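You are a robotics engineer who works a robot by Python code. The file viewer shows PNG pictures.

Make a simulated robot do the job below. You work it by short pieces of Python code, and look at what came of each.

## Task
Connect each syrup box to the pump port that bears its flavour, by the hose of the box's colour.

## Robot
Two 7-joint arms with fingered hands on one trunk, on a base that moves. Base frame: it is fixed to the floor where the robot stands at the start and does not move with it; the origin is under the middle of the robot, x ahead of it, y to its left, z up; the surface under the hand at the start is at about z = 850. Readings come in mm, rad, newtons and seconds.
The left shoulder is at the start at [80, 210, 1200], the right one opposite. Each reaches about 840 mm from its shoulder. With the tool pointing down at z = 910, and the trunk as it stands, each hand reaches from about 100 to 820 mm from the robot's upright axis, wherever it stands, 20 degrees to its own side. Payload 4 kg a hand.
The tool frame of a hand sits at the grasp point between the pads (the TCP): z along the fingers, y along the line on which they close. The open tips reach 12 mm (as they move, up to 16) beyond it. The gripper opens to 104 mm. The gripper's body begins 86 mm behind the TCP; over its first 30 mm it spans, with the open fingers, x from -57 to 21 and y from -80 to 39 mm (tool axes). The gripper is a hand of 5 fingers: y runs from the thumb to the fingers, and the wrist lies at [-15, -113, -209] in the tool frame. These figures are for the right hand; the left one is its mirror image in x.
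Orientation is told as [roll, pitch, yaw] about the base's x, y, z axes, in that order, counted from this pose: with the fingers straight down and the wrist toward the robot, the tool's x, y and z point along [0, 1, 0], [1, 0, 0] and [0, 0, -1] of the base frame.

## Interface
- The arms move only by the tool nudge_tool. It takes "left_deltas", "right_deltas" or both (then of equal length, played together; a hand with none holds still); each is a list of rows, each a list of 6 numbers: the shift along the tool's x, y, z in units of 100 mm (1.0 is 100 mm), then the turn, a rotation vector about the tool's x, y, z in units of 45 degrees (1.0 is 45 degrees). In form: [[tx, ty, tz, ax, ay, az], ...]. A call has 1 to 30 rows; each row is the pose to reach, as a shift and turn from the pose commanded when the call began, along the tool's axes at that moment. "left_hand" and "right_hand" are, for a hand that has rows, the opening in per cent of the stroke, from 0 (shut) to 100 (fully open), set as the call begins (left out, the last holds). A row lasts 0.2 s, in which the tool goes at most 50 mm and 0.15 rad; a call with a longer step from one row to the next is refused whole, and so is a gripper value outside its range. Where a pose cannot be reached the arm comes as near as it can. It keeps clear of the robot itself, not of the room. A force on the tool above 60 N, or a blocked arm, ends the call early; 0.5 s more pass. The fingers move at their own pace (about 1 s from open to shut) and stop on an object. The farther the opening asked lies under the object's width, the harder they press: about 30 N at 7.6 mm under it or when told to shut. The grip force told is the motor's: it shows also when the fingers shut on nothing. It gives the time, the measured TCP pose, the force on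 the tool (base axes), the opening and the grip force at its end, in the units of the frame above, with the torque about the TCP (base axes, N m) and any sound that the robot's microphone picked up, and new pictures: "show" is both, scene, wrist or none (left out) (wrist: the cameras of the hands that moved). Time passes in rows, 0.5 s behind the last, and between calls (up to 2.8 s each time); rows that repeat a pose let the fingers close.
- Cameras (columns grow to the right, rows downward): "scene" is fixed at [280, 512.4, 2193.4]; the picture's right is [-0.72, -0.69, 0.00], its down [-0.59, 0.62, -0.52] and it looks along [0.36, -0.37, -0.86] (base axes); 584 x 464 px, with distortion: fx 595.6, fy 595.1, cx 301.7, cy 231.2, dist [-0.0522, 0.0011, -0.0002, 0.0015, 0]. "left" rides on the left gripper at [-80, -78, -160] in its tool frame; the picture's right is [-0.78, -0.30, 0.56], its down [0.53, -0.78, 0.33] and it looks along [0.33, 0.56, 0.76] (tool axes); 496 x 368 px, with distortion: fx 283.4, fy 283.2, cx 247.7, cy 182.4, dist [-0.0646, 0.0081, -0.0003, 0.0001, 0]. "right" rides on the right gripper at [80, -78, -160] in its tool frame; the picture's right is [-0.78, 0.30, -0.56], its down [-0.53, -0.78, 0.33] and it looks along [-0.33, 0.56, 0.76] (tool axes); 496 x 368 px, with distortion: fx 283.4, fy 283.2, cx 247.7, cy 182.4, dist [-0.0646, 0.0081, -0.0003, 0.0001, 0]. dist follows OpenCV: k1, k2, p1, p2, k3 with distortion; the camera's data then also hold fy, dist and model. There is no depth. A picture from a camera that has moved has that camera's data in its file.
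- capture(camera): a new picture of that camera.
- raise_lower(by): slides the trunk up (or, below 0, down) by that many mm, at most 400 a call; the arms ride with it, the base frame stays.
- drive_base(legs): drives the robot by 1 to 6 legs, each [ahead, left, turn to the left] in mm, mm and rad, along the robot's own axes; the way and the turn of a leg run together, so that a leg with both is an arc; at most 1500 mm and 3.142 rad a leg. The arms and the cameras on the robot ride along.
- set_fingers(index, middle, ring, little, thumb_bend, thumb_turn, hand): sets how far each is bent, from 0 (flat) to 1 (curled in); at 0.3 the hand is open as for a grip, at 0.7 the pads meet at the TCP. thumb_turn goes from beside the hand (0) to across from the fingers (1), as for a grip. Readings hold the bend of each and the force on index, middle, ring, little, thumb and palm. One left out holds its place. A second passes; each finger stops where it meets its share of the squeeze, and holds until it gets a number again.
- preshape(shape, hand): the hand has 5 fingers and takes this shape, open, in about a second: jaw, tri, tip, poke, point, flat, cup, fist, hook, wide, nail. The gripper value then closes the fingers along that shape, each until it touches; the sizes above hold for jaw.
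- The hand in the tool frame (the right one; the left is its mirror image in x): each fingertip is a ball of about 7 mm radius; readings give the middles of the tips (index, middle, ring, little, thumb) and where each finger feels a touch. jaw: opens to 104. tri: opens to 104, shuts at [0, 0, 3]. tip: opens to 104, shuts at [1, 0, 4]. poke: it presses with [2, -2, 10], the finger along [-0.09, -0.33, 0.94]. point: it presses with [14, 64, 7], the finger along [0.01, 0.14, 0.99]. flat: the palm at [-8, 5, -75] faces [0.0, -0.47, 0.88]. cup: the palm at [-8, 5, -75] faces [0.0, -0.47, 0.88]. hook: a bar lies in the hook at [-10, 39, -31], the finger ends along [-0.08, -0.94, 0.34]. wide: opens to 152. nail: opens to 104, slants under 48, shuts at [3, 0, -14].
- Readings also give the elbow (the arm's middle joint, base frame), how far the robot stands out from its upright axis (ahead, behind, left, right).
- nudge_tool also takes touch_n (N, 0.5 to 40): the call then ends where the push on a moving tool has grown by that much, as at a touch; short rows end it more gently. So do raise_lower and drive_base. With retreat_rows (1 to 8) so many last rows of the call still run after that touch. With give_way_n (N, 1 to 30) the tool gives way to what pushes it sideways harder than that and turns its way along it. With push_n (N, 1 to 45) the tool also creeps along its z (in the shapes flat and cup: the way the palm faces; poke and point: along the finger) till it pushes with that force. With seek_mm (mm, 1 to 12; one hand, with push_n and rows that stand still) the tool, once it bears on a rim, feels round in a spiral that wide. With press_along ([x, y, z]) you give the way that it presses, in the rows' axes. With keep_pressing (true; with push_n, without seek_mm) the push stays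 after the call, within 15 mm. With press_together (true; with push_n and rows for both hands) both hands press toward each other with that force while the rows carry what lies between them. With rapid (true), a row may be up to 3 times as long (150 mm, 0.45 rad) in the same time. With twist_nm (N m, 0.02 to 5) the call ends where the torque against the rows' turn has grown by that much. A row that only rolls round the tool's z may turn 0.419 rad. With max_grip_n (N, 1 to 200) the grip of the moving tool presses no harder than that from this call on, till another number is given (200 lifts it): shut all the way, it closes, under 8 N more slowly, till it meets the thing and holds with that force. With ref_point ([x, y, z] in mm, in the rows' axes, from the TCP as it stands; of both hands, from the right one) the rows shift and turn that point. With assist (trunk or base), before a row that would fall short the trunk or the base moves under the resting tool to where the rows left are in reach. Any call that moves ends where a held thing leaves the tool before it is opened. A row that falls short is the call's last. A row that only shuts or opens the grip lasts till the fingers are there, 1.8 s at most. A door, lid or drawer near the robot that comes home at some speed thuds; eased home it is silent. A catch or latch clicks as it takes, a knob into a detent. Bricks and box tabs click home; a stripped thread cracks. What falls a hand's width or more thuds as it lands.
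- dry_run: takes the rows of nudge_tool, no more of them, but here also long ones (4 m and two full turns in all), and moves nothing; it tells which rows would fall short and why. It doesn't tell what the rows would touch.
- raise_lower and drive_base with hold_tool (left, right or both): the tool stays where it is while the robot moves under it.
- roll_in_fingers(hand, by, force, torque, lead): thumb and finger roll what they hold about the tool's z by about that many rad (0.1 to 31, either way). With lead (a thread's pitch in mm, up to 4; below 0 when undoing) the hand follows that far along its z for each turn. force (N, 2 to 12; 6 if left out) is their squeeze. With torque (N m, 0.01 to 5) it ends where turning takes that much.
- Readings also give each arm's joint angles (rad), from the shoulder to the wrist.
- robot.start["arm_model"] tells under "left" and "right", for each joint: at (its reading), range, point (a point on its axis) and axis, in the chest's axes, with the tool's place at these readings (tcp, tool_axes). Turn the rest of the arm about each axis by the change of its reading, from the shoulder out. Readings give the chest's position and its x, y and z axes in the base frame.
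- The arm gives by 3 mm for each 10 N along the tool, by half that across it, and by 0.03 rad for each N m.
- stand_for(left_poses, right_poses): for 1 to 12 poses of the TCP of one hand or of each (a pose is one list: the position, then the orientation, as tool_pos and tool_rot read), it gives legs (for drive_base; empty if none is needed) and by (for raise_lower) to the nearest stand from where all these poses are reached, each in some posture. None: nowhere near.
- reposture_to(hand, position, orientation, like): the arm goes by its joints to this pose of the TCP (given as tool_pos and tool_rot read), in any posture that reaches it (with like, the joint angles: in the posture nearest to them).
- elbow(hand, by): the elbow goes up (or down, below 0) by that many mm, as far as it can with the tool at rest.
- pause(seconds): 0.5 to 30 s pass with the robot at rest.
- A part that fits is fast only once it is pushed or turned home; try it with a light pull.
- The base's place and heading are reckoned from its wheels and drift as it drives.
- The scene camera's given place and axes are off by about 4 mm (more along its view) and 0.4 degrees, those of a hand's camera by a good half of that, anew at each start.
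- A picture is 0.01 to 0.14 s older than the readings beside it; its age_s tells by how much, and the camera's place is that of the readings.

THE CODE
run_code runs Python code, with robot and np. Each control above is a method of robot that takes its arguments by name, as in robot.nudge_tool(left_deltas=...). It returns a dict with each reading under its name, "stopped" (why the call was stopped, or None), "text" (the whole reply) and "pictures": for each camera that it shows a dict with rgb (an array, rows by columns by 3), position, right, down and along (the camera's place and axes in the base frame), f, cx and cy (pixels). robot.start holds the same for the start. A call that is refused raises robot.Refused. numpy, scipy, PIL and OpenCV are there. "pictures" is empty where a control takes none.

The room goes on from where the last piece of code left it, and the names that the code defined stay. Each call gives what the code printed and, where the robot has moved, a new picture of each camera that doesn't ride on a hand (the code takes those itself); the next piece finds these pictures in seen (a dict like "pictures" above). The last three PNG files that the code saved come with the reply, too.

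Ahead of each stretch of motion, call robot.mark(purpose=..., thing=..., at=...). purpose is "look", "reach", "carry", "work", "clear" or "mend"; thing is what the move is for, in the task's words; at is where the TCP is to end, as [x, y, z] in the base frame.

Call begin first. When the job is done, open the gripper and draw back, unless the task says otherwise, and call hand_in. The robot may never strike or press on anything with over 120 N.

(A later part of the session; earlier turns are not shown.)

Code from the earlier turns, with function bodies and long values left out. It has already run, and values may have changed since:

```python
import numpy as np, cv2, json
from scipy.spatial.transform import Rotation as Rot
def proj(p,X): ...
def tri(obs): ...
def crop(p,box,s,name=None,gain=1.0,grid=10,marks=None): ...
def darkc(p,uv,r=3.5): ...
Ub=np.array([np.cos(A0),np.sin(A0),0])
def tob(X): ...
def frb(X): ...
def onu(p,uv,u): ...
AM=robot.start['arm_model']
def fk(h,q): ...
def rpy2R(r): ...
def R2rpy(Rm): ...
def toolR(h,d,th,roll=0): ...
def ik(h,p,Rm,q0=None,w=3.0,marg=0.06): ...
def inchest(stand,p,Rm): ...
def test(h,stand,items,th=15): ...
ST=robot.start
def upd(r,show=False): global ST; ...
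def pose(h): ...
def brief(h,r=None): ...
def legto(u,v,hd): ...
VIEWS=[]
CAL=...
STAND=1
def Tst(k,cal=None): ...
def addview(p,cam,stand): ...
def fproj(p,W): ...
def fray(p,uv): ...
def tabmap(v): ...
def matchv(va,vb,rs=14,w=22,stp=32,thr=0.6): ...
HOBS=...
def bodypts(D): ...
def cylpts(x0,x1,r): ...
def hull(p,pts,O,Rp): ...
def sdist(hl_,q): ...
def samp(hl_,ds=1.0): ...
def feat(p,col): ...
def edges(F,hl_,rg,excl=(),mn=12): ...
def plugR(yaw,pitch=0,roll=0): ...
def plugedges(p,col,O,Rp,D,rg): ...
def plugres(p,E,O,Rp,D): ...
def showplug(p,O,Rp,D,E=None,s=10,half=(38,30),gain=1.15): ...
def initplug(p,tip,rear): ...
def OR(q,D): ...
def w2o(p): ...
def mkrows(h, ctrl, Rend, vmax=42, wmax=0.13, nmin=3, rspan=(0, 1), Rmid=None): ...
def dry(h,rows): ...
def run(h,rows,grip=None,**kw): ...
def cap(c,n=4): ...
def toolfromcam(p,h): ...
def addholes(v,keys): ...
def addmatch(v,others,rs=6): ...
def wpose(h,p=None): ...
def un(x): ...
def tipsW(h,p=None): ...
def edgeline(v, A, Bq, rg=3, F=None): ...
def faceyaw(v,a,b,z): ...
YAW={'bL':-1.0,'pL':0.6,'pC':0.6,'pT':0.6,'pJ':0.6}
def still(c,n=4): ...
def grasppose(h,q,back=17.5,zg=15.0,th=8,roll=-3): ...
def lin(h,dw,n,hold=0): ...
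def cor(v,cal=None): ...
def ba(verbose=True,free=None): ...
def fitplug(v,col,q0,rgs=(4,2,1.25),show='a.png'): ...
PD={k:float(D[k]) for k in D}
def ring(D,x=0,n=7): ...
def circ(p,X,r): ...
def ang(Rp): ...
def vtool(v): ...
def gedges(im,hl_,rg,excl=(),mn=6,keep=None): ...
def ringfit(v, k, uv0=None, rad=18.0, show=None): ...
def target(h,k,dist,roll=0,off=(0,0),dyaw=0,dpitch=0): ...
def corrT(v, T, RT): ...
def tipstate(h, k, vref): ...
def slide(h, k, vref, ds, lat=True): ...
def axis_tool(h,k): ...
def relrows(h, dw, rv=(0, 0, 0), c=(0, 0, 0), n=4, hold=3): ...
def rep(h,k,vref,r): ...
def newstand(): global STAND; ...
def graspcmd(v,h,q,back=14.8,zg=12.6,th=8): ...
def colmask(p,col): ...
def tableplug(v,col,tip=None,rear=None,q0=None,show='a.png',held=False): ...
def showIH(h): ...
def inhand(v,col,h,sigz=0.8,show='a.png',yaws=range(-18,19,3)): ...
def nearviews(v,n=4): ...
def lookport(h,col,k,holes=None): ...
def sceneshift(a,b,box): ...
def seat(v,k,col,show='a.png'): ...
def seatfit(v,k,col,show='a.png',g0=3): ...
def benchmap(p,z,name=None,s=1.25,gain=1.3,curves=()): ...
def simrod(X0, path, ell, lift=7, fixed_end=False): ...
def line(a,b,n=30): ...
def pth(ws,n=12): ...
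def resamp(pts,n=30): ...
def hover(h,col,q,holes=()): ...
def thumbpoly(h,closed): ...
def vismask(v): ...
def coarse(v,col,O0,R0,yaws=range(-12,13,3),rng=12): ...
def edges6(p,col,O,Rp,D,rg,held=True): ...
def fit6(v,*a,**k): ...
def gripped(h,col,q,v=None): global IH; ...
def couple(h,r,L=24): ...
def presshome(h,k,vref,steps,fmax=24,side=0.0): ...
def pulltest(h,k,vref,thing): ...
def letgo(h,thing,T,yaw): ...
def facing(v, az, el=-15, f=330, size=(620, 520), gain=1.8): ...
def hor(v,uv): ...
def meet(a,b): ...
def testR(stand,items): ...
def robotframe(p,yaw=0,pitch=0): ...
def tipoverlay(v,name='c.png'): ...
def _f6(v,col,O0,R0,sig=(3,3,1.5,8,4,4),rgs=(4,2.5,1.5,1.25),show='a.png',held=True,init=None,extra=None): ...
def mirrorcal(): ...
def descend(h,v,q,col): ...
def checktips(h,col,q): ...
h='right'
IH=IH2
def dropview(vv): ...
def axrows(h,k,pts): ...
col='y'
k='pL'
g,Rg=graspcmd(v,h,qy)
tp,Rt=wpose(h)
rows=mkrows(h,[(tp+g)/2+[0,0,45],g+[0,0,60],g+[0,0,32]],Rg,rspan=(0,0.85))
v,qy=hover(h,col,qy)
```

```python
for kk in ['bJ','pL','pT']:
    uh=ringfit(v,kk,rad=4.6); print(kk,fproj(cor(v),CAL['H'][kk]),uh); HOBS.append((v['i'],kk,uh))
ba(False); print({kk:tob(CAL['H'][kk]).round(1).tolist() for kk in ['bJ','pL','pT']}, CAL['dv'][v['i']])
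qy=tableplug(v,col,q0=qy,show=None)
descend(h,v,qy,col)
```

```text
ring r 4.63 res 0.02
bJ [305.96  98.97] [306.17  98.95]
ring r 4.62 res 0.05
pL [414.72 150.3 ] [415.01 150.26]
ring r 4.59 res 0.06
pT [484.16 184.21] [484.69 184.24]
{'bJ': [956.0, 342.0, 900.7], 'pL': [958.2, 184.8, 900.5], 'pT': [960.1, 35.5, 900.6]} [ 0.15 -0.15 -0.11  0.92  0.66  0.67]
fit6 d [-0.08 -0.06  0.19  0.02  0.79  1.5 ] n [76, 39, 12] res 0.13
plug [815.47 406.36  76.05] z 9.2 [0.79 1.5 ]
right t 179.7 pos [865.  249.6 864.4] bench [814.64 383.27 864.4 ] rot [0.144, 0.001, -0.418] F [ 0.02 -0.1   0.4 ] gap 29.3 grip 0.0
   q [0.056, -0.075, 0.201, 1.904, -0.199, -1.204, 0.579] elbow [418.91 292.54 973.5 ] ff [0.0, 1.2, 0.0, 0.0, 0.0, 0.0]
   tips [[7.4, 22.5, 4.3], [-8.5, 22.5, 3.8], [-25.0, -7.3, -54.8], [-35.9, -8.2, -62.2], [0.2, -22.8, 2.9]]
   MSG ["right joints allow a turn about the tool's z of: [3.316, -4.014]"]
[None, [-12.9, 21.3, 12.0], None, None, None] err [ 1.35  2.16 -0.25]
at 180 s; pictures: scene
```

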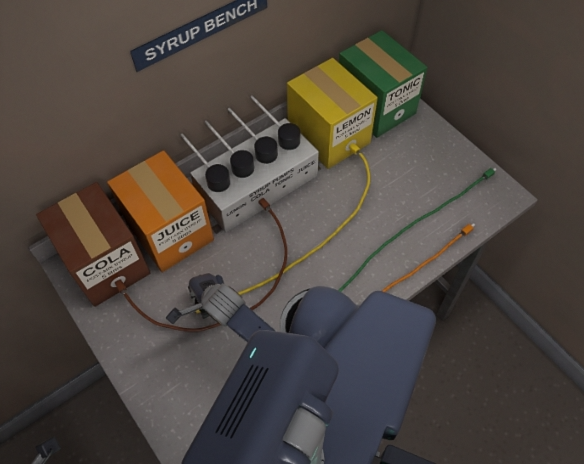

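```python
v,qy,rel=checktips(h,col,qy)
```

```text
fit6 d [ 0.24  0.43  0.61 -0.05  1.18  1.53] n [107, 44, 25] res 0.11
plug [815.11 406.7   76.  ] z 9.6 [1.18 1.53]
tips in plug frame [[-5.3, -22.9, 1.5], [-21.1, -22.9, -0.2], [-12.7, 22.4, 1.9]] tcp [-13.3  -0.4   4.7]
at 180 s; pictures: a.png
```

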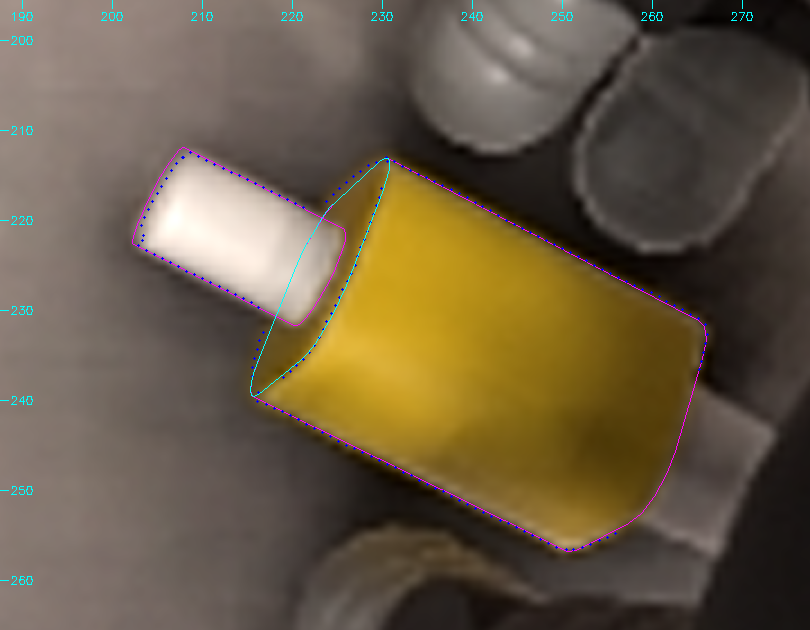

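```python
ax=plugR(qy[2])[:,0]
r=run(h,lin(h,-1.4*ax+[0,0,0.4],1,hold=6),grip=10.5)
```

```text
right t 181.6 pos [865.7 248.2 863.6] bench [815.55 381.99 863.6 ] rot [0.145, 0.001, -0.417] F [ 0.14 -0.89  0.8 ] gap 13.5 grip 12.3
   q [0.058, -0.075, 0.204, 1.904, -0.197, -1.203, 0.576] elbow [417.1  294.98 970.9 ] ff [5.5, 4.7, 0.0, 0.0, 9.8, 0.1]
   tips [[9.5, 13.3, 3.6], [-9.5, 13.4, 4.0], [-24.9, -5.8, -64.4], [-35.4, -6.5, -68.9], [-0.5, -15.2, 2.9]]
   MSG ["right joints allow a turn about the tool's z of: [3.316, -4.014]"]
at 182 s; pictures: scene
```

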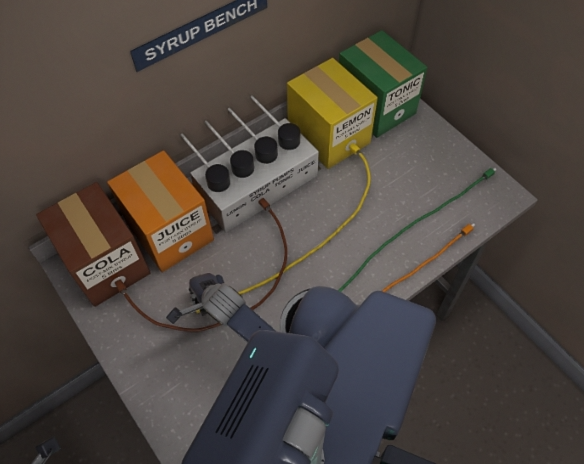

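```python
v=gripped(h,col,qy)
# hose model: from the held plug to the lemon box
pts=np.array([(815,406),(808,370),(790,300),(775,200),(776,100),(785,0),(808,-100),(850,-170),(890,-190),(925,-196)],float)
s_=np.r_[0,np.cumsum(np.linalg.norm(np.diff(pts,axis=0),axis=1))]; print('len',s_[-1])
T,RT=corrT(v,*target(h,k,58,0)); tp,Rt=wpose(h); print(tob(tp),tob(T))
```

```text
dv [ 1.13  0.48  0.39 -0.74 -1.86  0.02]
fit6 d [-0.43 -0.52  0.09  0.71  0.23  0.19] n [74, 44, 25] res 0.19
in hand: front [12.85 -0.7   6.13] yaw to thumb 0.5 lean 8.3
touch in plug [[-4.1, -8.2, 2.0], [-22.3, -8.7, -1.0], [-13.2, 8.8, 1.7]]
len 674.9555742613729
[811.58 392.2  863.61] [871.95 182.86 904.13]
at 182 s; pictures: a.png
```

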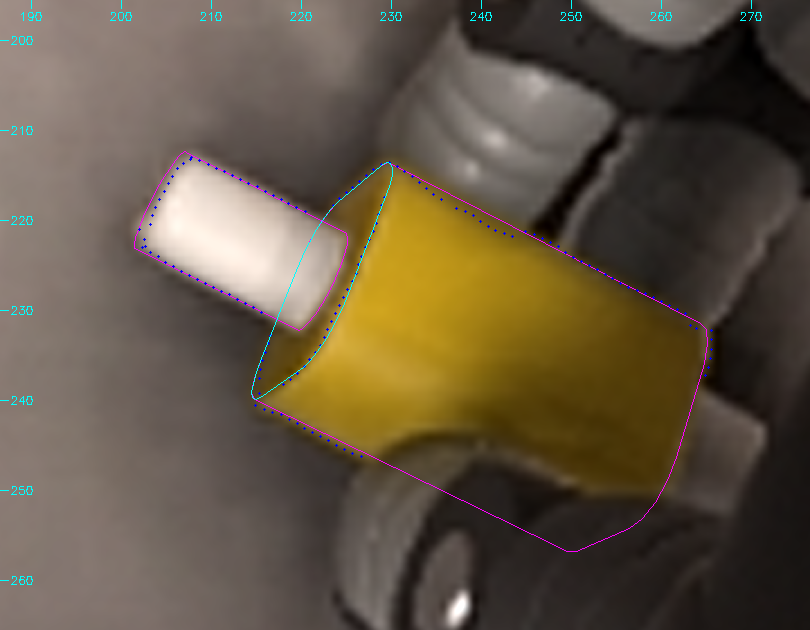

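```python
robot.mark(purpose='carry',thing='yellow hose plug to the lemon pump port',at=w2o(T).round().tolist())
rows=mkrows(h,[tp+[0,0,55],frb([835,300,905]),T-30*Ub,T],RT,rspan=(0.1,0.95),vmax=27); dry(h,rows); r=run(h,rows)
```

```text
14 rows; dry: every row is in reach
right fingertips at the last pose, as now bent (base frame): [[894.0, 17.0, 901.0], [876.0, 20.0, 899.0], [854.0, 44.0, 963.0], [843.0, 47.0, 967.0], [890.0, 46.0, 901.0]]
right t 185.6 pos [886.3  32.  904.6] bench [870.08 171.77 904.6 ] rot [0.142, -0.004, -1.749] F [ 0.77  0.23 -0.5 ] gap 14.1 grip 12.3
   q [0.279, 0.417, 0.396, 1.536, -0.785, -1.635, 1.319] elbow [554.81 340.63 988.9 ] ff [6.1, 5.9, 0.0, 0.0, 11.8, 0.2]
   tips [[8.0, 11.5, 3.8], [-8.0, 12.9, 3.4], [-24.6, -4.2, -65.4], [-37.0, -6.0, -70.5], [-0.5, -15.2, 2.9]]
   MSG ["right joints allow a turn about the tool's z of: [2.094, -4.712]"]
at 186 s; pictures: scene
```

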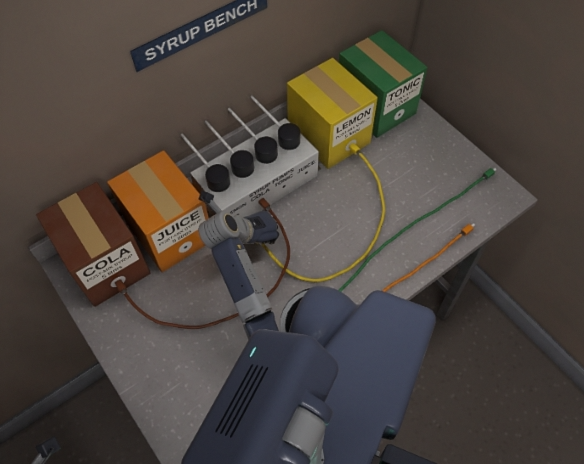

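```python
v,IH2=lookport(h,col,k,holes=['pL']); print(IH2)
```

```text
ring r 4.83 res 0.07
pL hole pred [119.76 178.26] seen [119.73 178.28]
dv [-0.08  0.94 -0.29 -0.32  0.7  -0.6 ] hole [958.59 184.87 900.45]
fit6 d [-0.06  0.98  0.78  2.21 -2.19 -0.5 ] n [74, 42, 26] res 0.13
plug angles [ 2.48 -1.94 -0.62] tip [-57.28  -1.1    0.23]
(array([12.89, -1.68,  5.34]), array([[ 0.99, -0.05,  0.11],
       [-0.05, -1.  , -0.  ],
       [ 0.11, -0.  , -0.99]]))
at 186 s; pictures: b.png, a.png
```

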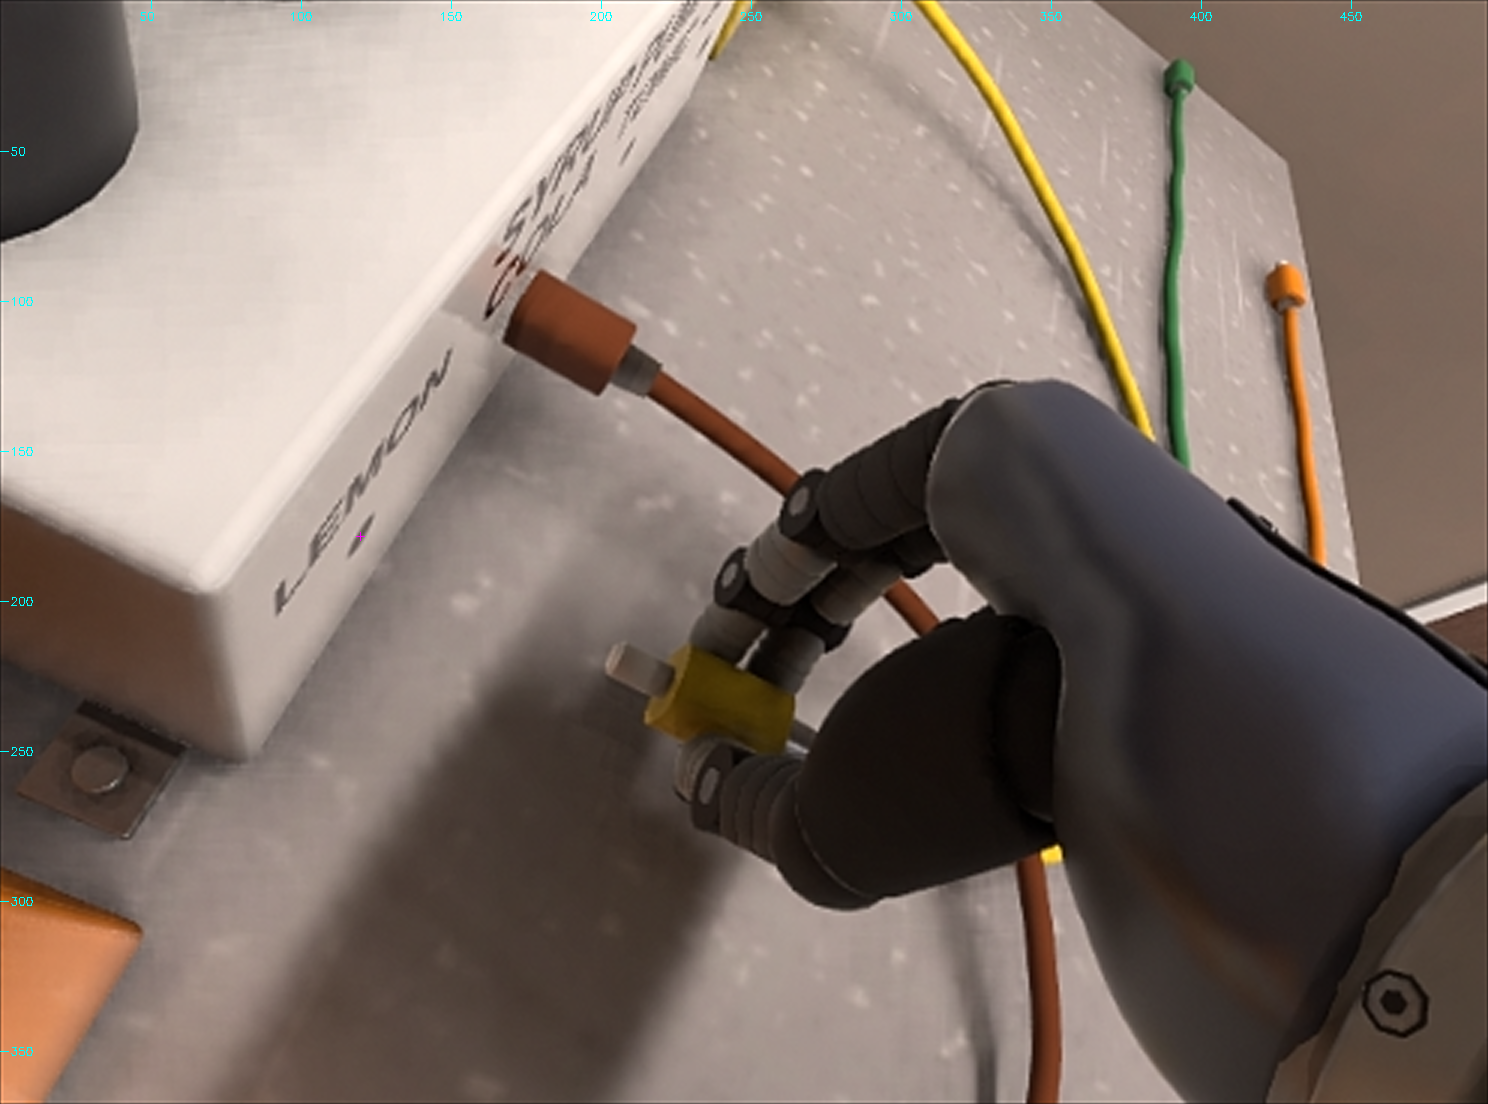

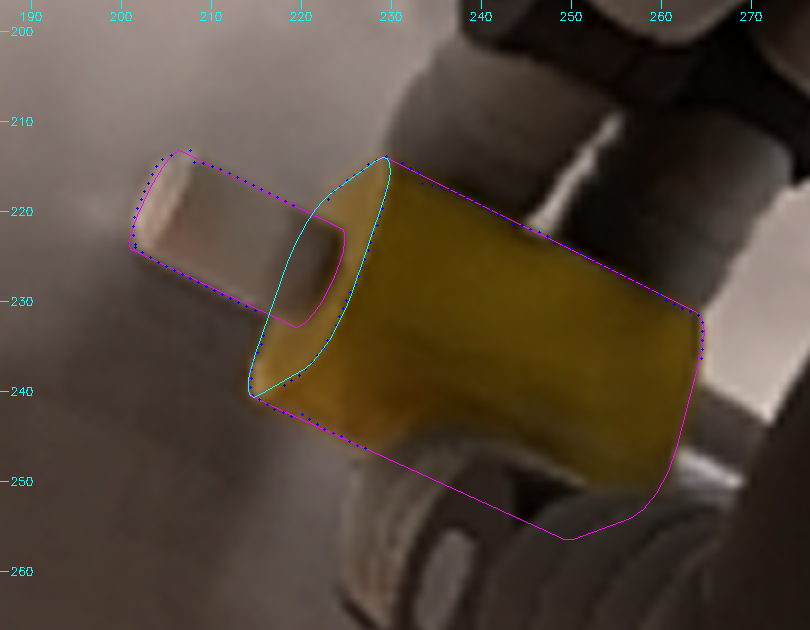

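```python
IH=IH2
T,RT=corrT(v,*target(h,k,5,0))
robot.mark(purpose='work',thing='yellow plug into the lemon pump port',at=w2o(T+18*Ub).round().tolist())
r=run(h,mkrows(h,[T-25*Ub,T],RT,vmax=15,rspan=(0,0.7))); print(tipstate(h,k,v))
```

```text
right t 187.2 pos [938.4  24.9 905.7] bench [922.65 173.   905.7 ] rot [0.11, 0.008, -1.779] F [ 0.77 -0.38  0.1 ] gap 14.2 grip 13.2
   q [0.328, 0.616, 0.386, 1.265, -0.841, -1.616, 1.365] elbow [ 606.79  345.52 1015.6 ] ff [6.0, 5.7, 0.0, 0.1, 11.9, 0.0]
   tips [[8.0, 11.5, 3.8], [-8.0, 12.9, 3.4], [-24.6, -4.2, -65.4], [-37.0, -6.0, -70.5], [-0.7, -15.1, 1.8]]
   MSG ["right joints allow a turn about the tool's z of: [1.745, -4.363]"]
[-4.63  1.8   1.24]
at 187 s; pictures: scene
```

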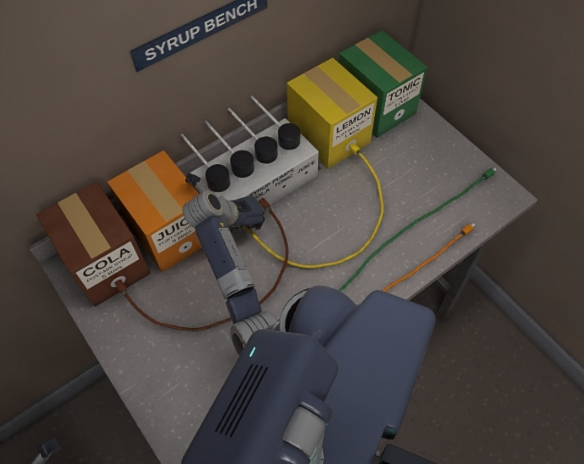

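```python
v2=addview(still(h),h,STAND); addmatch(v2,nearviews(v2),rs=6); ba(False); print(CAL['dv'].get(v2['i']))
IH3,O,Rp=inhand(v2,col,h); print('plug angles',ang(Rp),'tip',(O+PD['pl']*Rp[:,0]-CAL['H'][k])@plugR(YAW[k])); print(IH3)
crop(v2['p'],(160,170,300,280),9,'b.png',1.3,grid=10,marks=[fproj(cor(v2),CAL['H'][k])])
```

```text
[-0.57  0.08 -0.98  0.13  0.23 -0.42]
fit6 d [-0.16 -0.16 -0.14  0.11  0.1  -1.04] n [71, 5, 26] res 0.09
plug angles [ 0.83  0.07 -0.76] tip [-5.28  0.84  0.37]
(array([12.73, -1.51,  5.46]), array([[ 0.99, -0.05,  0.11],
       [-0.05, -1.  , -0.02],
       [ 0.11,  0.01, -0.99]]))
at 187 s; pictures: a.png, b.png
```

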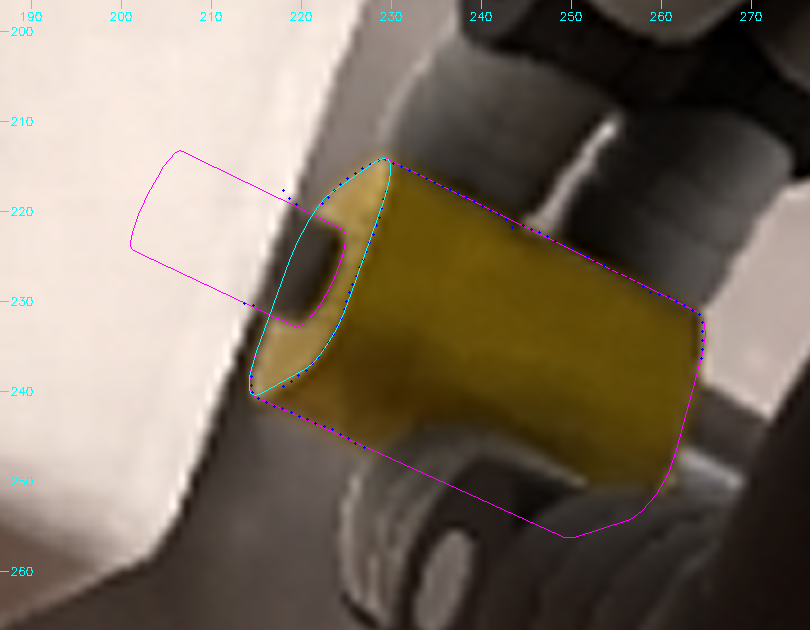

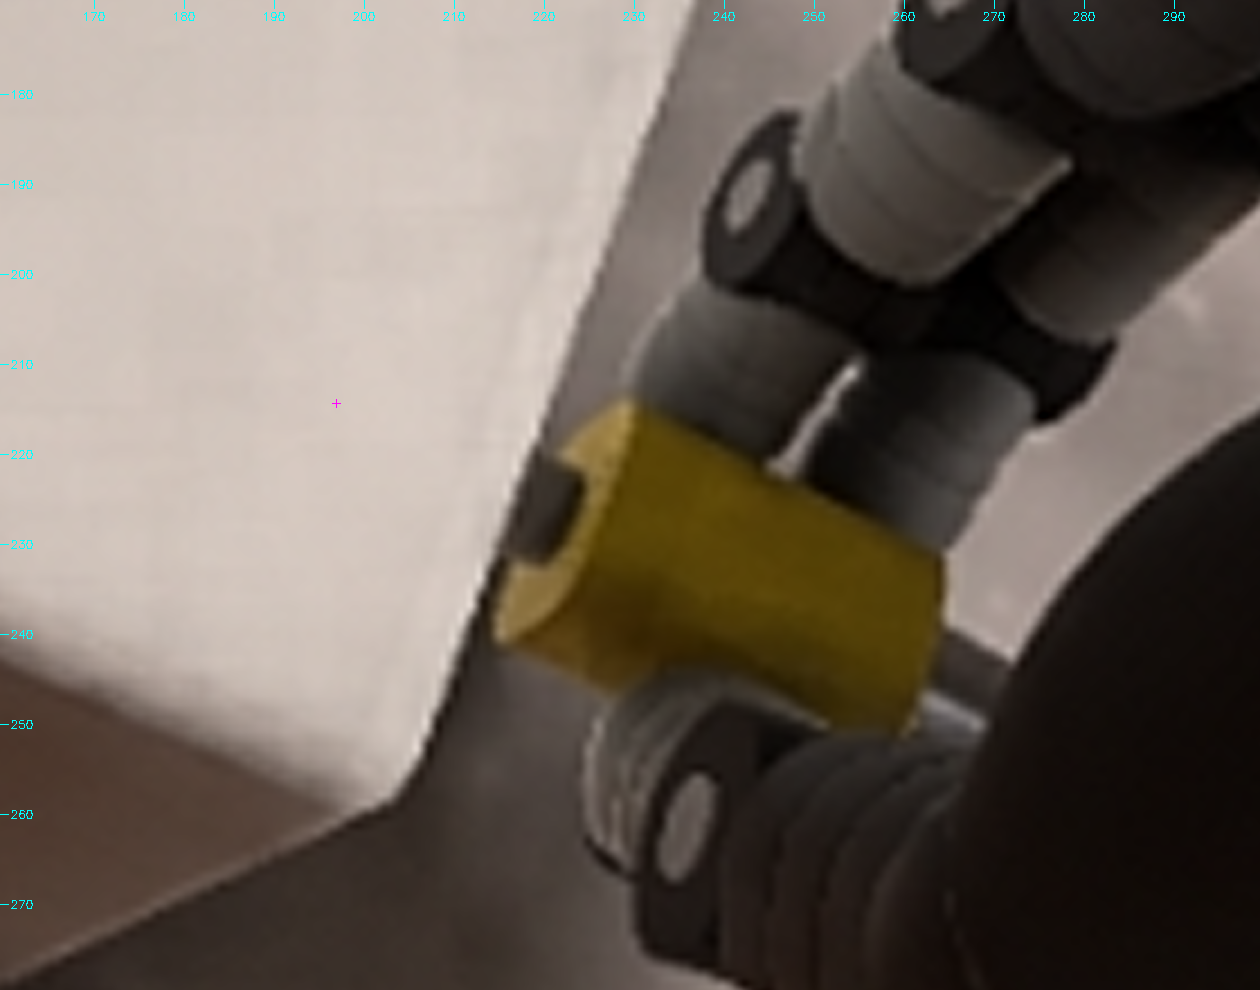

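```python
v=v2; IH=IH3
a,b=-0.55,-0.2
r=run(h,axrows(h,k,[(1.5,a/2,b/2),(3,a,b),(5,a,b),(7,a,b),(9,a,b),(11,a,b),(13,a,b),(13,a,b),(13,a,b)])); rep(h,k,v,r)
```

```text
right t 189.5 pos [951.5  22.2 905.4] bench [936.01 172.41 905.4 ] rot [0.11, 0.008, -1.781] F [-3.74 -0.7  -0.5 ] gap 13.4 grip 11.6
   q [0.342, 0.658, 0.382, 1.199, -0.852, -1.595, 1.381] elbow [ 619.53  345.63 1023.9 ] ff [6.5, 5.4, 0.0, 0.1, 11.9, 0.1]
   tips [[9.2, 12.1, 4.2], [-8.0, 12.9, 3.4], [-24.6, -4.2, -65.4], [-37.0, -6.0, -70.5], [-1.4, -14.8, 3.1]]
   MSG ["right joints allow a turn about the tool's z of: [1.571, -3.84]"]
   touch [[9.8, 8.0, 4.0], [-9.1, 8.9, 3.7], [-0.3, -10.6, 2.9]] Fmean [-4.42 -0.08 -0.13] M [0.02 0.01 0.04] tip [ 7.85 -0.51 -0.05]
at 189 s; pictures: scene
```

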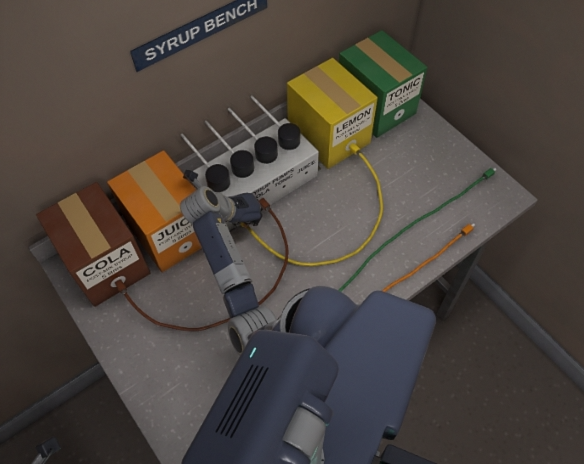

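```python
robot.mark(purpose='work',thing='press the yellow plug home in the lemon pump port',at=(np.array(ST[h+'_tool_pos'])+8*Ub).round().tolist())
r=run(h,axrows(h,k,[(0.7,0,0),(1.5,0,0),(1.5,0,0),(1.5,0,0)]),grip=6.3); rep(h,k,v,r)
print(presshome(h,k,v,[4,3,3,3,3],side=0.6))
```

```text
right t 190.8 pos [952.8  21.6 905.5] bench [937.39 172.02 905.5 ] rot [0.11, 0.008, -1.779] F [-2.93 -1.28  0.3 ] gap 10.7 grip 17.6
   q [0.344, 0.661, 0.38, 1.194, -0.852, -1.595, 1.382] elbow [ 622.38  344.27 1023.9 ] ff [9.8, 8.2, 0.1, 0.1, 18.4, 0.0]
   tips [[7.7, 12.2, 3.8], [-8.7, 12.8, 3.8], [-24.6, -4.2, -65.4], [-37.0, -6.0, -70.5], [-1.4, -14.8, 3.1]]
   MSG ["right joints allow a turn about the tool's z of: [1.396, -3.84]"]
   touch [[7.9, 8.3, 3.9], [-8.9, 8.3, 4.3], [-0.6, -10.1, 2.7]] Fmean [-3.79  0.28  0.33] M [-0.03  0.02  0.  ] tip [ 8.17  0.3  -1.38]
right t 192.1 pos [953.   22.1 904.9] bench [937.51 172.55 904.9 ] rot [0.108, 0.007, -1.783] F [-6.32 -0.4   0.3 ] gap 11.5 grip 19.7
   q [0.346, 0.67, 0.38, 1.176, -0.855, -1.592, 1.389] elbow [ 624.43  346.01 1025.9 ] ff [10.7, 8.4, 0.0, 0.1, 18.3, 0.1]
   tips [[7.7, 12.2, 3.8], [-9.5, 13.0, 3.7], [-24.6, -4.2, -65.4], [-37.0, -6.0, -70.5], [-1.4, -14.8, 3.1]]
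   MSG ["right joints allow a turn about the tool's z of: [1.396, -3.84]"]
   >> F [-7.3  -0.62  0.89] couple [ 9. 16. 15.] tip [10.5  -0.37 -0.83]
right t 193.2 pos [955.2  21.5 904.1] bench [939.78 172.3  904.1 ] rot [0.105, 0.005, -1.786] F [-9.61 -0.73  1.9 ] gap 10.8 grip 16.8
   q [0.349, 0.679, 0.38, 1.162, -0.859, -1.592, 1.391] elbow [ 625.47  346.48 1024.  ] ff [9.5, 8.5, 0.1, 0.1, 17.6, 0.0]
   tips [[7.7, 12.2, 3.8], [-8.4, 13.0, 3.8], [-24.6, -4.2, -65.4], [-37.0, -6.0, -70.5], [-1.4, -14.8, 3.1]]
   MSG ["right joints allow a turn about the tool's z of: [1.222, -3.665]"]
   >> F [-10.89  -0.68   0.69] couple [-22.   4.   6.] tip [10.45 -1.28 -0.91]
right t 194.5 pos [957.4  21.4 905.7] bench [941.97 172.55 905.7 ] rot [0.105, 0.007, -1.786] F [-10.4    0.46   1.4 ] gap 11.4 grip 19.2
   q [0.353, 0.689, 0.379, 1.145, -0.86, -1.587, 1.395] elbow [ 629.77  344.94 1026.7 ] ff [9.8, 8.0, 0.0, 0.0, 17.0, 0.0]
   tips [[7.7, 12.2, 3.8], [-9.9, 12.7, 4.0], [-24.6, -4.2, -65.4], [-37.0, -6.0, -70.5], [-1.4, -14.8, 3.1]]
   MSG ["right joints allow a turn about the tool's z of: [1.222, -3.665]", 'heard: snap']
   >> F [-12.24  -0.43   0.86] couple [-17. -36.  30.] tip [14.59  0.22 -1.63]
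SNAP
True
at 194 s; pictures: scene
```

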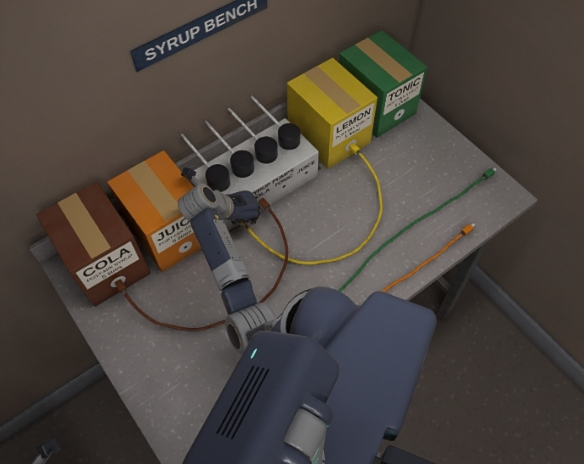

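```python
F=pulltest(h,k,v,'the yellow plug in the lemon pump port'); print(F)
if F>3.5: r=letgo(h,'yellow plug in the lemon pump port',frb([850,190,955]),25)
```

```text
right t 195.8 pos [956.   22.3 905.2] bench [940.44 173.22 905.2 ] rot [0.116, 0.007, -1.775] F [ 5.38 -1.97  0.  ] gap 11.5 grip 18.0
   q [0.342, 0.66, 0.38, 1.197, -0.85, -1.588, 1.382] elbow [ 622.77  345.65 1022.8 ] ff [10.6, 7.6, 0.0, 0.0, 17.5, 0.1]
   tips [[9.8, 11.9, 4.3], [-8.5, 12.4, 4.6], [-24.6, -4.2, -65.4], [-37.0, -6.0, -70.5], [2.1, -15.4, 3.5]]
   MSG ["right joints allow a turn about the tool's z of: [1.396, -3.84]"]
   touch [[9.2, 8.5, 4.3], [-7.6, 7.5, 4.0], [2.1, -9.8, 3.4]] Fmean [ 4.95 -1.15  0.32] M [-0.03  0.01  0.08] tip [10.98  1.47 -1.03]
4.954382518925401
right t 196.7 pos [954.2  23.9 903. ] bench [938.41 174.51 903.  ] rot [0.11, 0.007, -1.78] F [ 0.54 -0.22  0.  ] gap 25.7 grip 0.1
   q [0.342, 0.665, 0.38, 1.187, -0.852, -1.592, 1.386] elbow [ 622.69  345.53 1023.2 ] ff [0.1, 0.1, 0.2, 0.1, 0.0, 0.0]
   tips [[8.9, 20.1, 4.8], [-8.4, 20.2, 4.3], [-24.2, -5.3, -64.2], [-37.0, -6.0, -70.5], [1.8, -22.3, 2.9]]
   MSG ["right joints allow a turn about the tool's z of: [1.396, -3.84]"]
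right t 198.6 pos [864.4  44.  954.3] bench [846.56 180.16 954.3 ] rot [0.141, -0.004, -1.311] F [-0.21  0.07  0.1 ] gap 34.8 grip 0.0
   q [0.325, 0.307, 0.389, 1.873, -0.55, -1.614, 0.806] elbow [526.44 328.09 975.6 ] ff [0.0, 0.1, 0.2, 0.0, 0.0, 0.1]
   tips [[9.5, 24.0, 3.7], [-9.0, 23.9, 3.7], [-25.2, -6.7, -56.6], [-36.7, -7.7, -61.9], [0.4, -26.1, 3.0]]
   MSG ["right joints allow a turn about the tool's z of: [2.793, -4.363]"]
at 199 s; pictures: scene
```

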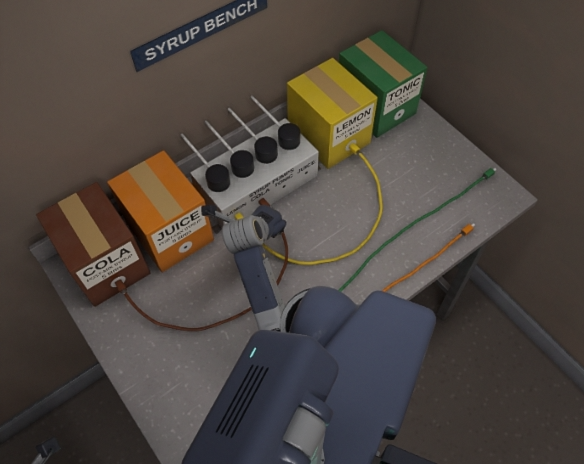

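```python
v=addview(still(h),h,STAND); addmatch(v,nearviews(v),rs=6); ba(False); print(CAL['dv'][v['i']]); seatfit(v,k,col)
crop(v['p'],(0,0,496,368),2,'c.png',1.3,grid=50)
sc=still('scene',8); benchmap(cor(dict(VIEWS[0],p=sc)),858,'b.png')
print({kk:ST[kk] for kk in ST if not kk.startswith(('left_','right_')) and kk not in('pictures','text')})
```

```text
[-1.03  0.02 -0.46 -1.37  0.48  0.47]
pL gap 1.1 angles [-1.72 -1.08  0.79] off [-0.12  0.03] inliers 81 97
{'stopped': None, 'time': 198.6, "right joints allow a turn about the tool's z of": [2.793, -4.363], 'trunk travel left (down, up)': [-645.0, 195.0], 'robot x, y, heading': [351.1, 402.5, 0.356], 'stands out': [562.0, 270.0, 295.0, 574.0], 'chest position': [353.8, 404.4, 1271.5], 'chest axes': [[0.9378, 0.3471, -0.0021], [-0.3471, 0.9378, 0.0006], [0.0022, 0.0002, 1.0]]}
at 199 s; pictures: a.png, c.png, b.png
```

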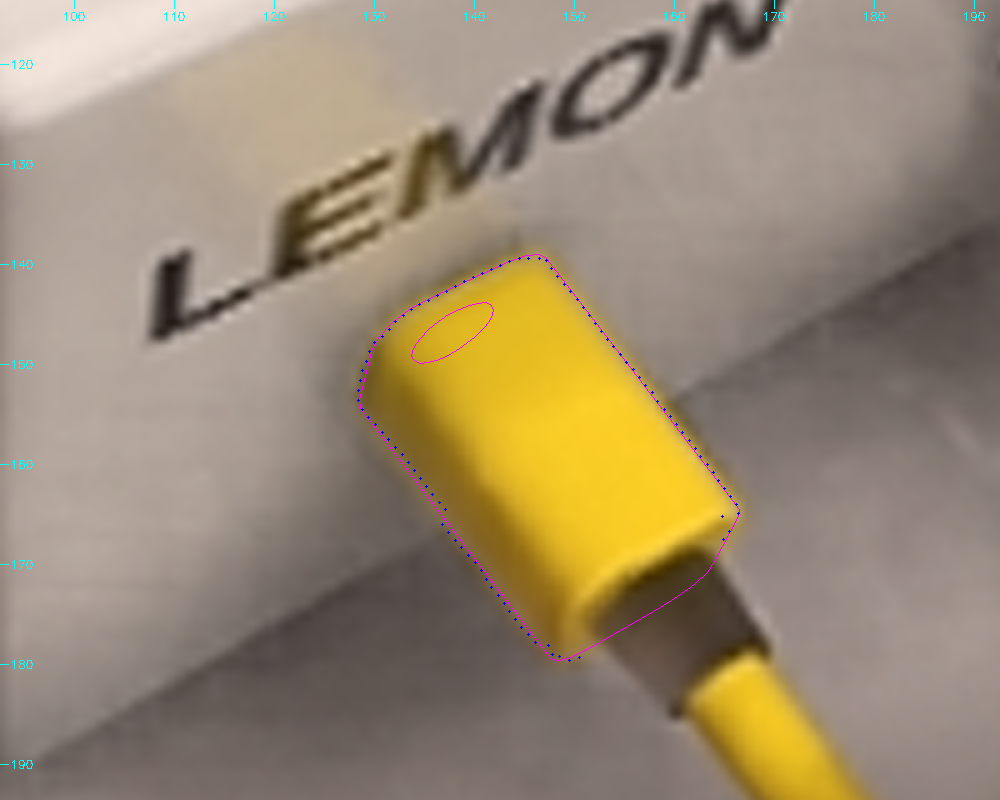

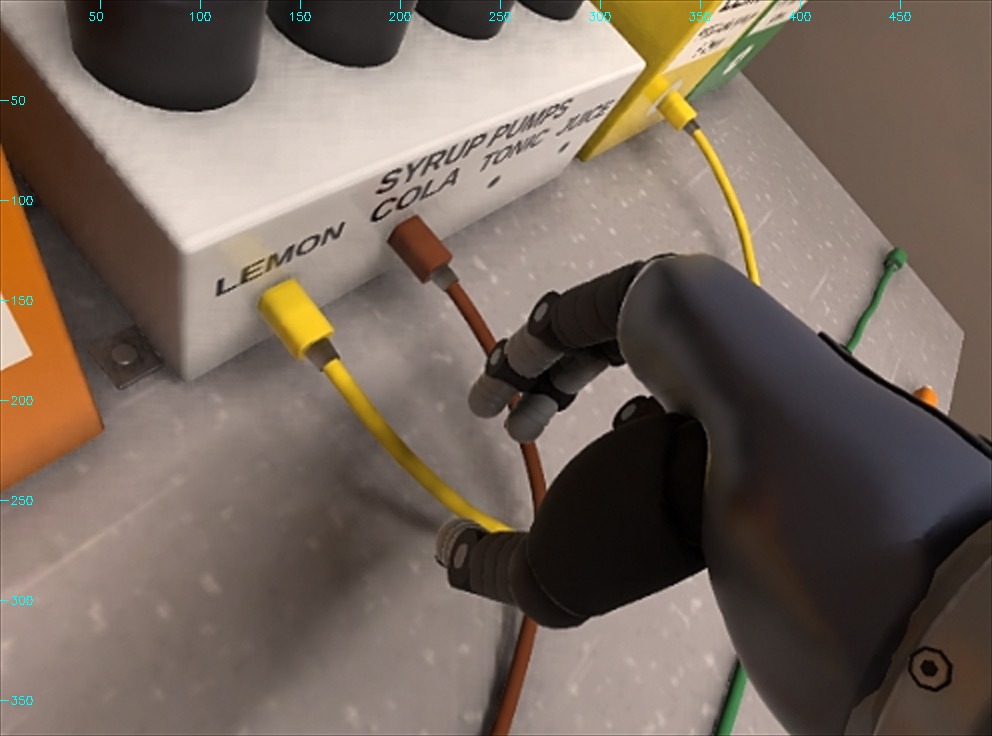

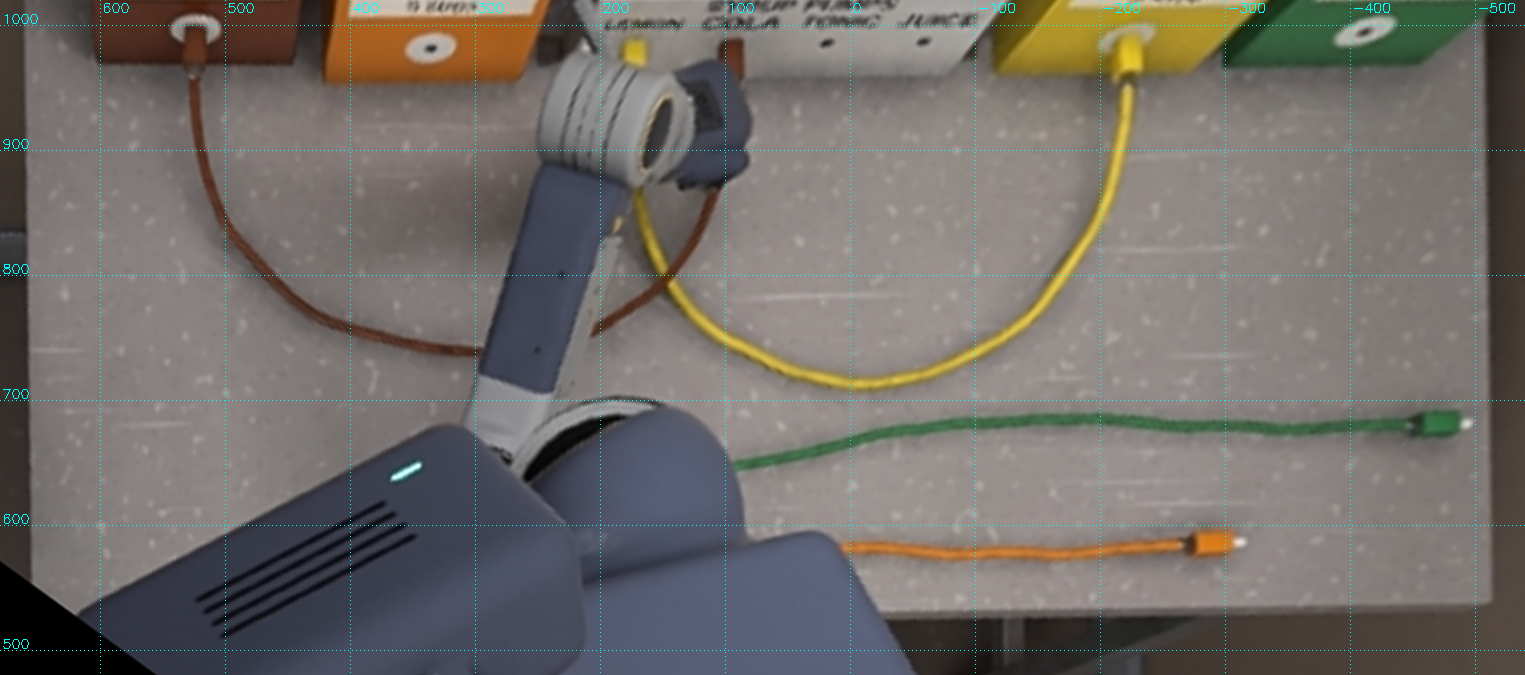

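```python
qg=np.array([627,232,95.]); qo=np.array([552,419,92.])
tp,Rt=wpose(h)
def one(T,RT): return [np.r_[Rt.T@(T-tp)/100,Rot.from_matrix(Rt.T@RT).as_rotvec()/(np.pi/4)].tolist()]
for nm,q in (('g',qg),('o',qo)):
    g,Rg=graspcmd(v,h,q); print(nm); dry(h,one(g+[0,0,32],Rg)+one(g,Rg))
for kk in ('pT','bJ'):
    print(kk); dry(h,one(*corrT(v,*target(h,kk,58,0)))+one(*corrT(v,*target(h,kk,-23,0))))
items=[('g',(628,217,864),95),('gh',(628,217,896),95),('pT',(875,35,905),0),('pTi',(955,35,905),0),('o',(552.5,404,864),92),('oh',(552.5,404,896),92),('bJ',(870,342,905),0),('bJi',(950,342,905),0)]
print(AM['right']['range'])
for st in [(283,453,29.5,1270),(283,453,29.5,1340),(290,440,15,1270),(290,440,15,1330)]: testR(st,items)
```

```text
g
2 rows; dry: every row is in reach
right fingertips at the last pose, as now bent (base frame): [[676.0, 116.0, 861.0], [674.0, 98.0, 858.0], [641.0, 76.0, 915.0], [639.0, 64.0, 919.0], [625.0, 111.0, 860.0]]
o
2 rows; dry: every row is in reach
right fingertips at the last pose, as now bent (base frame): [[634.0, 312.0, 861.0], [631.0, 294.0, 859.0], [597.0, 274.0, 916.0], [594.0, 262.0, 920.0], [583.0, 310.0, 861.0]]
pT
2 rows; dry: every row is in reach
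right fingertips at the last pose, as now bent (base frame): [[947.0, -154.0, 902.0], [929.0, -150.0, 900.0], [913.0, -116.0, 959.0], [901.0, -113.0, 963.0], [948.0, -103.0, 903.0]]
bJ
2 rows; dry: every row is in reach
right fingertips at the last pose, as now bent (base frame): [[996.0, 149.0, 903.0], [978.0, 153.0, 901.0], [962.0, 186.0, 960.0], [950.0, 190.0, 964.0], [997.0, 200.0, 904.0]]
[[-1.8675, 1.8675], [-1.15192, 2.16421], [-2.56563, 2.56563], [0.03491, 2.56563], [-2.86234, 2.86234], [-2.00713, 2.00713], [-3.00197, 3.00197]]
(283, 453, 29.5, 1270) shoulder [456. 310.   0.]
  g err 0.1 [ 0.63 -0.57  0.66  2.13  0.88 -1.26 -0.76] elbow [ 280.  340. 1027.]
  gh err 0.0 [ 0.61 -0.54  0.73  2.22  0.88 -1.38 -0.71] elbow [ 288.  338. 1021.]
  pT err 0.2 [ 0.63  0.55  0.43  1.36 -0.71 -1.4   1.03] elbow [ 594.  300. 1005.]
  pTi err 0.0 [ 0.67  0.78  0.38  0.98 -0.79 -1.32  1.18] elbow [ 651.  285. 1045.]
  o err 0.1 [-0.15 -1.05 -0.24  2.3  -0.75 -0.8   1.14] elbow [ 244.  139. 1136.]
  oh err 0.0 [-0.15 -1.08 -0.28  2.41 -0.75 -0.87  1.1 ] elbow [ 242.  134. 1145.]
  bJ err 0.1 [ 0.03  0.49  0.15  1.41 -0.77 -1.91  1.71] elbow [561. 368. 996.]
  bJi err 0.0 [ 0.12  0.73  0.16  1.03 -0.78 -1.77  1.74] elbow [ 624.  383. 1035.]
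(283, 453, 29.5, 1340) shoulder [456. 310.   0.]
  g err 0.1 [ 0.59 -0.6   0.58  1.91  0.9  -1.03 -0.88] elbow [ 273.  333. 1101.]
  gh err 0.0 [ 0.59 -0.6   0.61  2.01  0.89 -1.12 -0.81] elbow [ 271.  333. 1102.]
  pT err 0.2 [ 0.64  0.48  0.43  1.21 -0.71 -1.23  1.16] elbow [ 576.  302. 1066.]
  pTi err 0.1 [ 0.69  0.75  0.37  0.8  -0.83 -1.16  1.31] elbow [ 642.  282. 1108.]
  o err 0.1 [-0.07 -0.96 -0.2   2.06 -0.78 -0.62  1.2 ] elbow [ 241.  163. 1184.]
  oh err 0.0 [-0.09 -1.01 -0.22  2.17 -0.75 -0.69  1.16] elbow [ 239.  154. 1196.]
  bJ err 0.1 [ 0.03  0.42  0.16  1.25 -0.73 -1.74  1.85] elbow [ 545.  360. 1059.]
  bJi err 0.0 [ 0.13  0.69  0.15  0.86 -0.75 -1.6   1.88] elbow [ 616.  377. 1097.]
(290, 440, 15, 1270) shoulder [422. 258.   0.]
  g err 0.1 [ 0.36 -0.56  0.4   2.17  0.65 -1.16 -0.54] elbow [ 246.  282. 1025.]
  gh err 0.0 [ 0.36 -0.52  0.44  2.27  0.65 -1.28 -0.49] elbow [ 255.  281. 1019.]
  pT err 0.2 [ 0.36  0.58  0.25  1.29 -0.7  -1.49  1.21] elbow [ 566.  248. 1009.]
  pTi err 0.0 [ 0.38  0.84  0.22  0.86 -0.75 -1.38  1.35] elbow [ 628.  236. 1056.]
  o err 0.1 [-0.45 -0.72 -0.3   2.24 -0.68 -1.07  1.09] elbow [ 262.  115. 1057.]
  oh err 0.0 [-0.45 -0.7  -0.34  2.34 -0.68 -1.18  1.03] elbow [ 265.  117. 1053.]
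  bJ err 0.1 [-0.24  0.65  0.09  1.16 -0.74 -1.9   1.84] elbow [ 564.  339. 1020.]
  bJi err 0.1 [-0.16  0.92  0.1   0.7  -0.73 -1.72  1.91] elbow [ 626.  352. 1074.]
(290, 440, 15, 1330) shoulder [422. 258.   0.]
  g err 0.1 [ 0.35 -0.57  0.35  1.98  0.68 -0.96 -0.64] elbow [ 242.  280. 1088.]
  gh err 0.0 [ 0.35 -0.57  0.37  2.09  0.66 -1.06 -0.58] elbow [ 242.  281. 1088.]
  pT err 0.2 [ 0.37  0.52  0.25  1.16 -0.7  -1.34  1.32] elbow [ 552.  248. 1061.]
  pTi err 0.1 [ 0.4   0.81  0.21  0.7  -0.77 -1.24  1.47] elbow [ 622.  233. 1111.]
  o err 0.1 [-0.4  -0.71 -0.27  2.04 -0.71 -0.89  1.17] elbow [ 256.  124. 1116.]
  oh err 0.0 [-0.41 -0.73 -0.29  2.15 -0.69 -0.97  1.11] elbow [ 255.  120. 1118.]
  bJ err 0.1 [-0.25  0.61  0.1   1.02 -0.71 -1.76  1.95] elbow [ 553.  334. 1073.]
  bJi err 0.1 [-0.15  0.92  0.1   0.51 -0.72 -1.57  2.03] elbow [ 625.  350. 1133.]
at 199 s; pictures: scene
```

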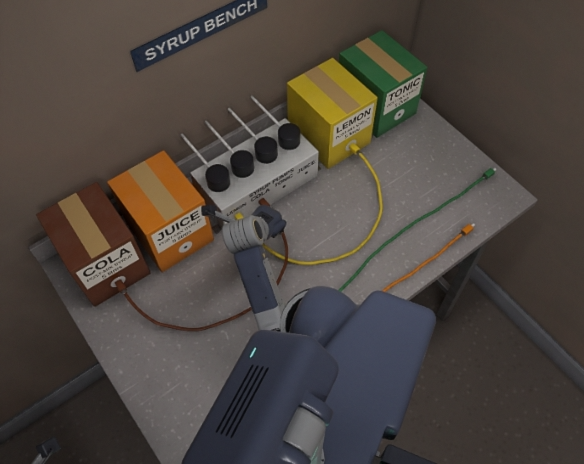

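```python
col='g';k='pT'
g,Rg=graspcmd(v,h,qg); tp,Rt=wpose(h)
rows=mkrows(h,[(tp+g)/2+[0,0,50],g+[0,0,65],g+[0,0,32]],Rg,rspan=(0,0.85),vmax=36); d=dry(h,rows)
if 'every row is in reach' in d['text']:
    robot.mark(purpose='reach',thing='green hose left plug',at=w2o(g).round().tolist()); r=run(h,rows,grip=34)
```

```text
13 rows; dry: every row is in reach
right fingertips at the last pose, as now bent (base frame): [[675.0, 116.0, 893.0], [674.0, 98.0, 890.0], [641.0, 76.0, 947.0], [638.0, 64.0, 951.0], [625.0, 111.0, 892.0]]
right t 202.8 pos [651.  106.9 895.3] bench [625.9  208.52 895.3 ] rot [0.141, -0.006, -0.089] F [0.1  0.02 0.3 ] gap 34.8 grip 0.1
   q [0.885, -0.442, 0.62, 2.199, 0.855, -1.513, -0.841] elbow [ 325.2  370.5 1007.6] ff [0.0, 0.1, 0.0, 0.1, 0.0, 0.0]
   tips [[9.5, 24.0, 3.7], [-9.0, 23.9, 3.7], [-25.2, -6.7, -56.6], [-36.7, -7.7, -61.9], [0.4, -26.1, 3.0]]
   MSG ["right joints allow a turn about the tool's z of: [0.0, -0.698]"]
at 203 s; pictures: scene
```

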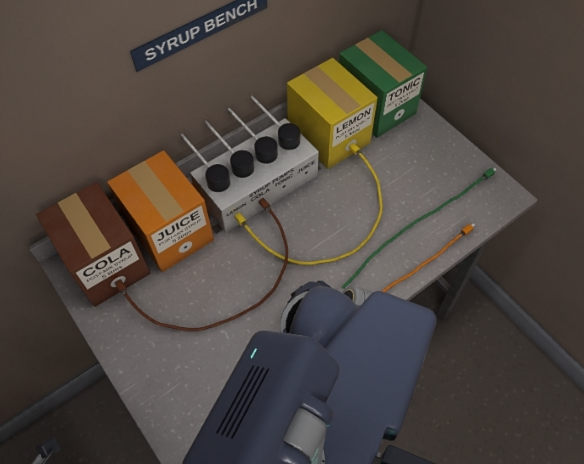

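```python
v,qg=hover(h,col,qg)
```

```text
dv [ 0.35  0.74  0.7  -1.64  0.17 -0.36]
fit6 d [0.38 0.55 0.13 3.06 0.09 0.53] n [84, 39, 11] res 0.18
plug [628.06 234.1   98.06] z 9.1 [0.09 0.53]
at 203 s; pictures: b.png, a.png
```

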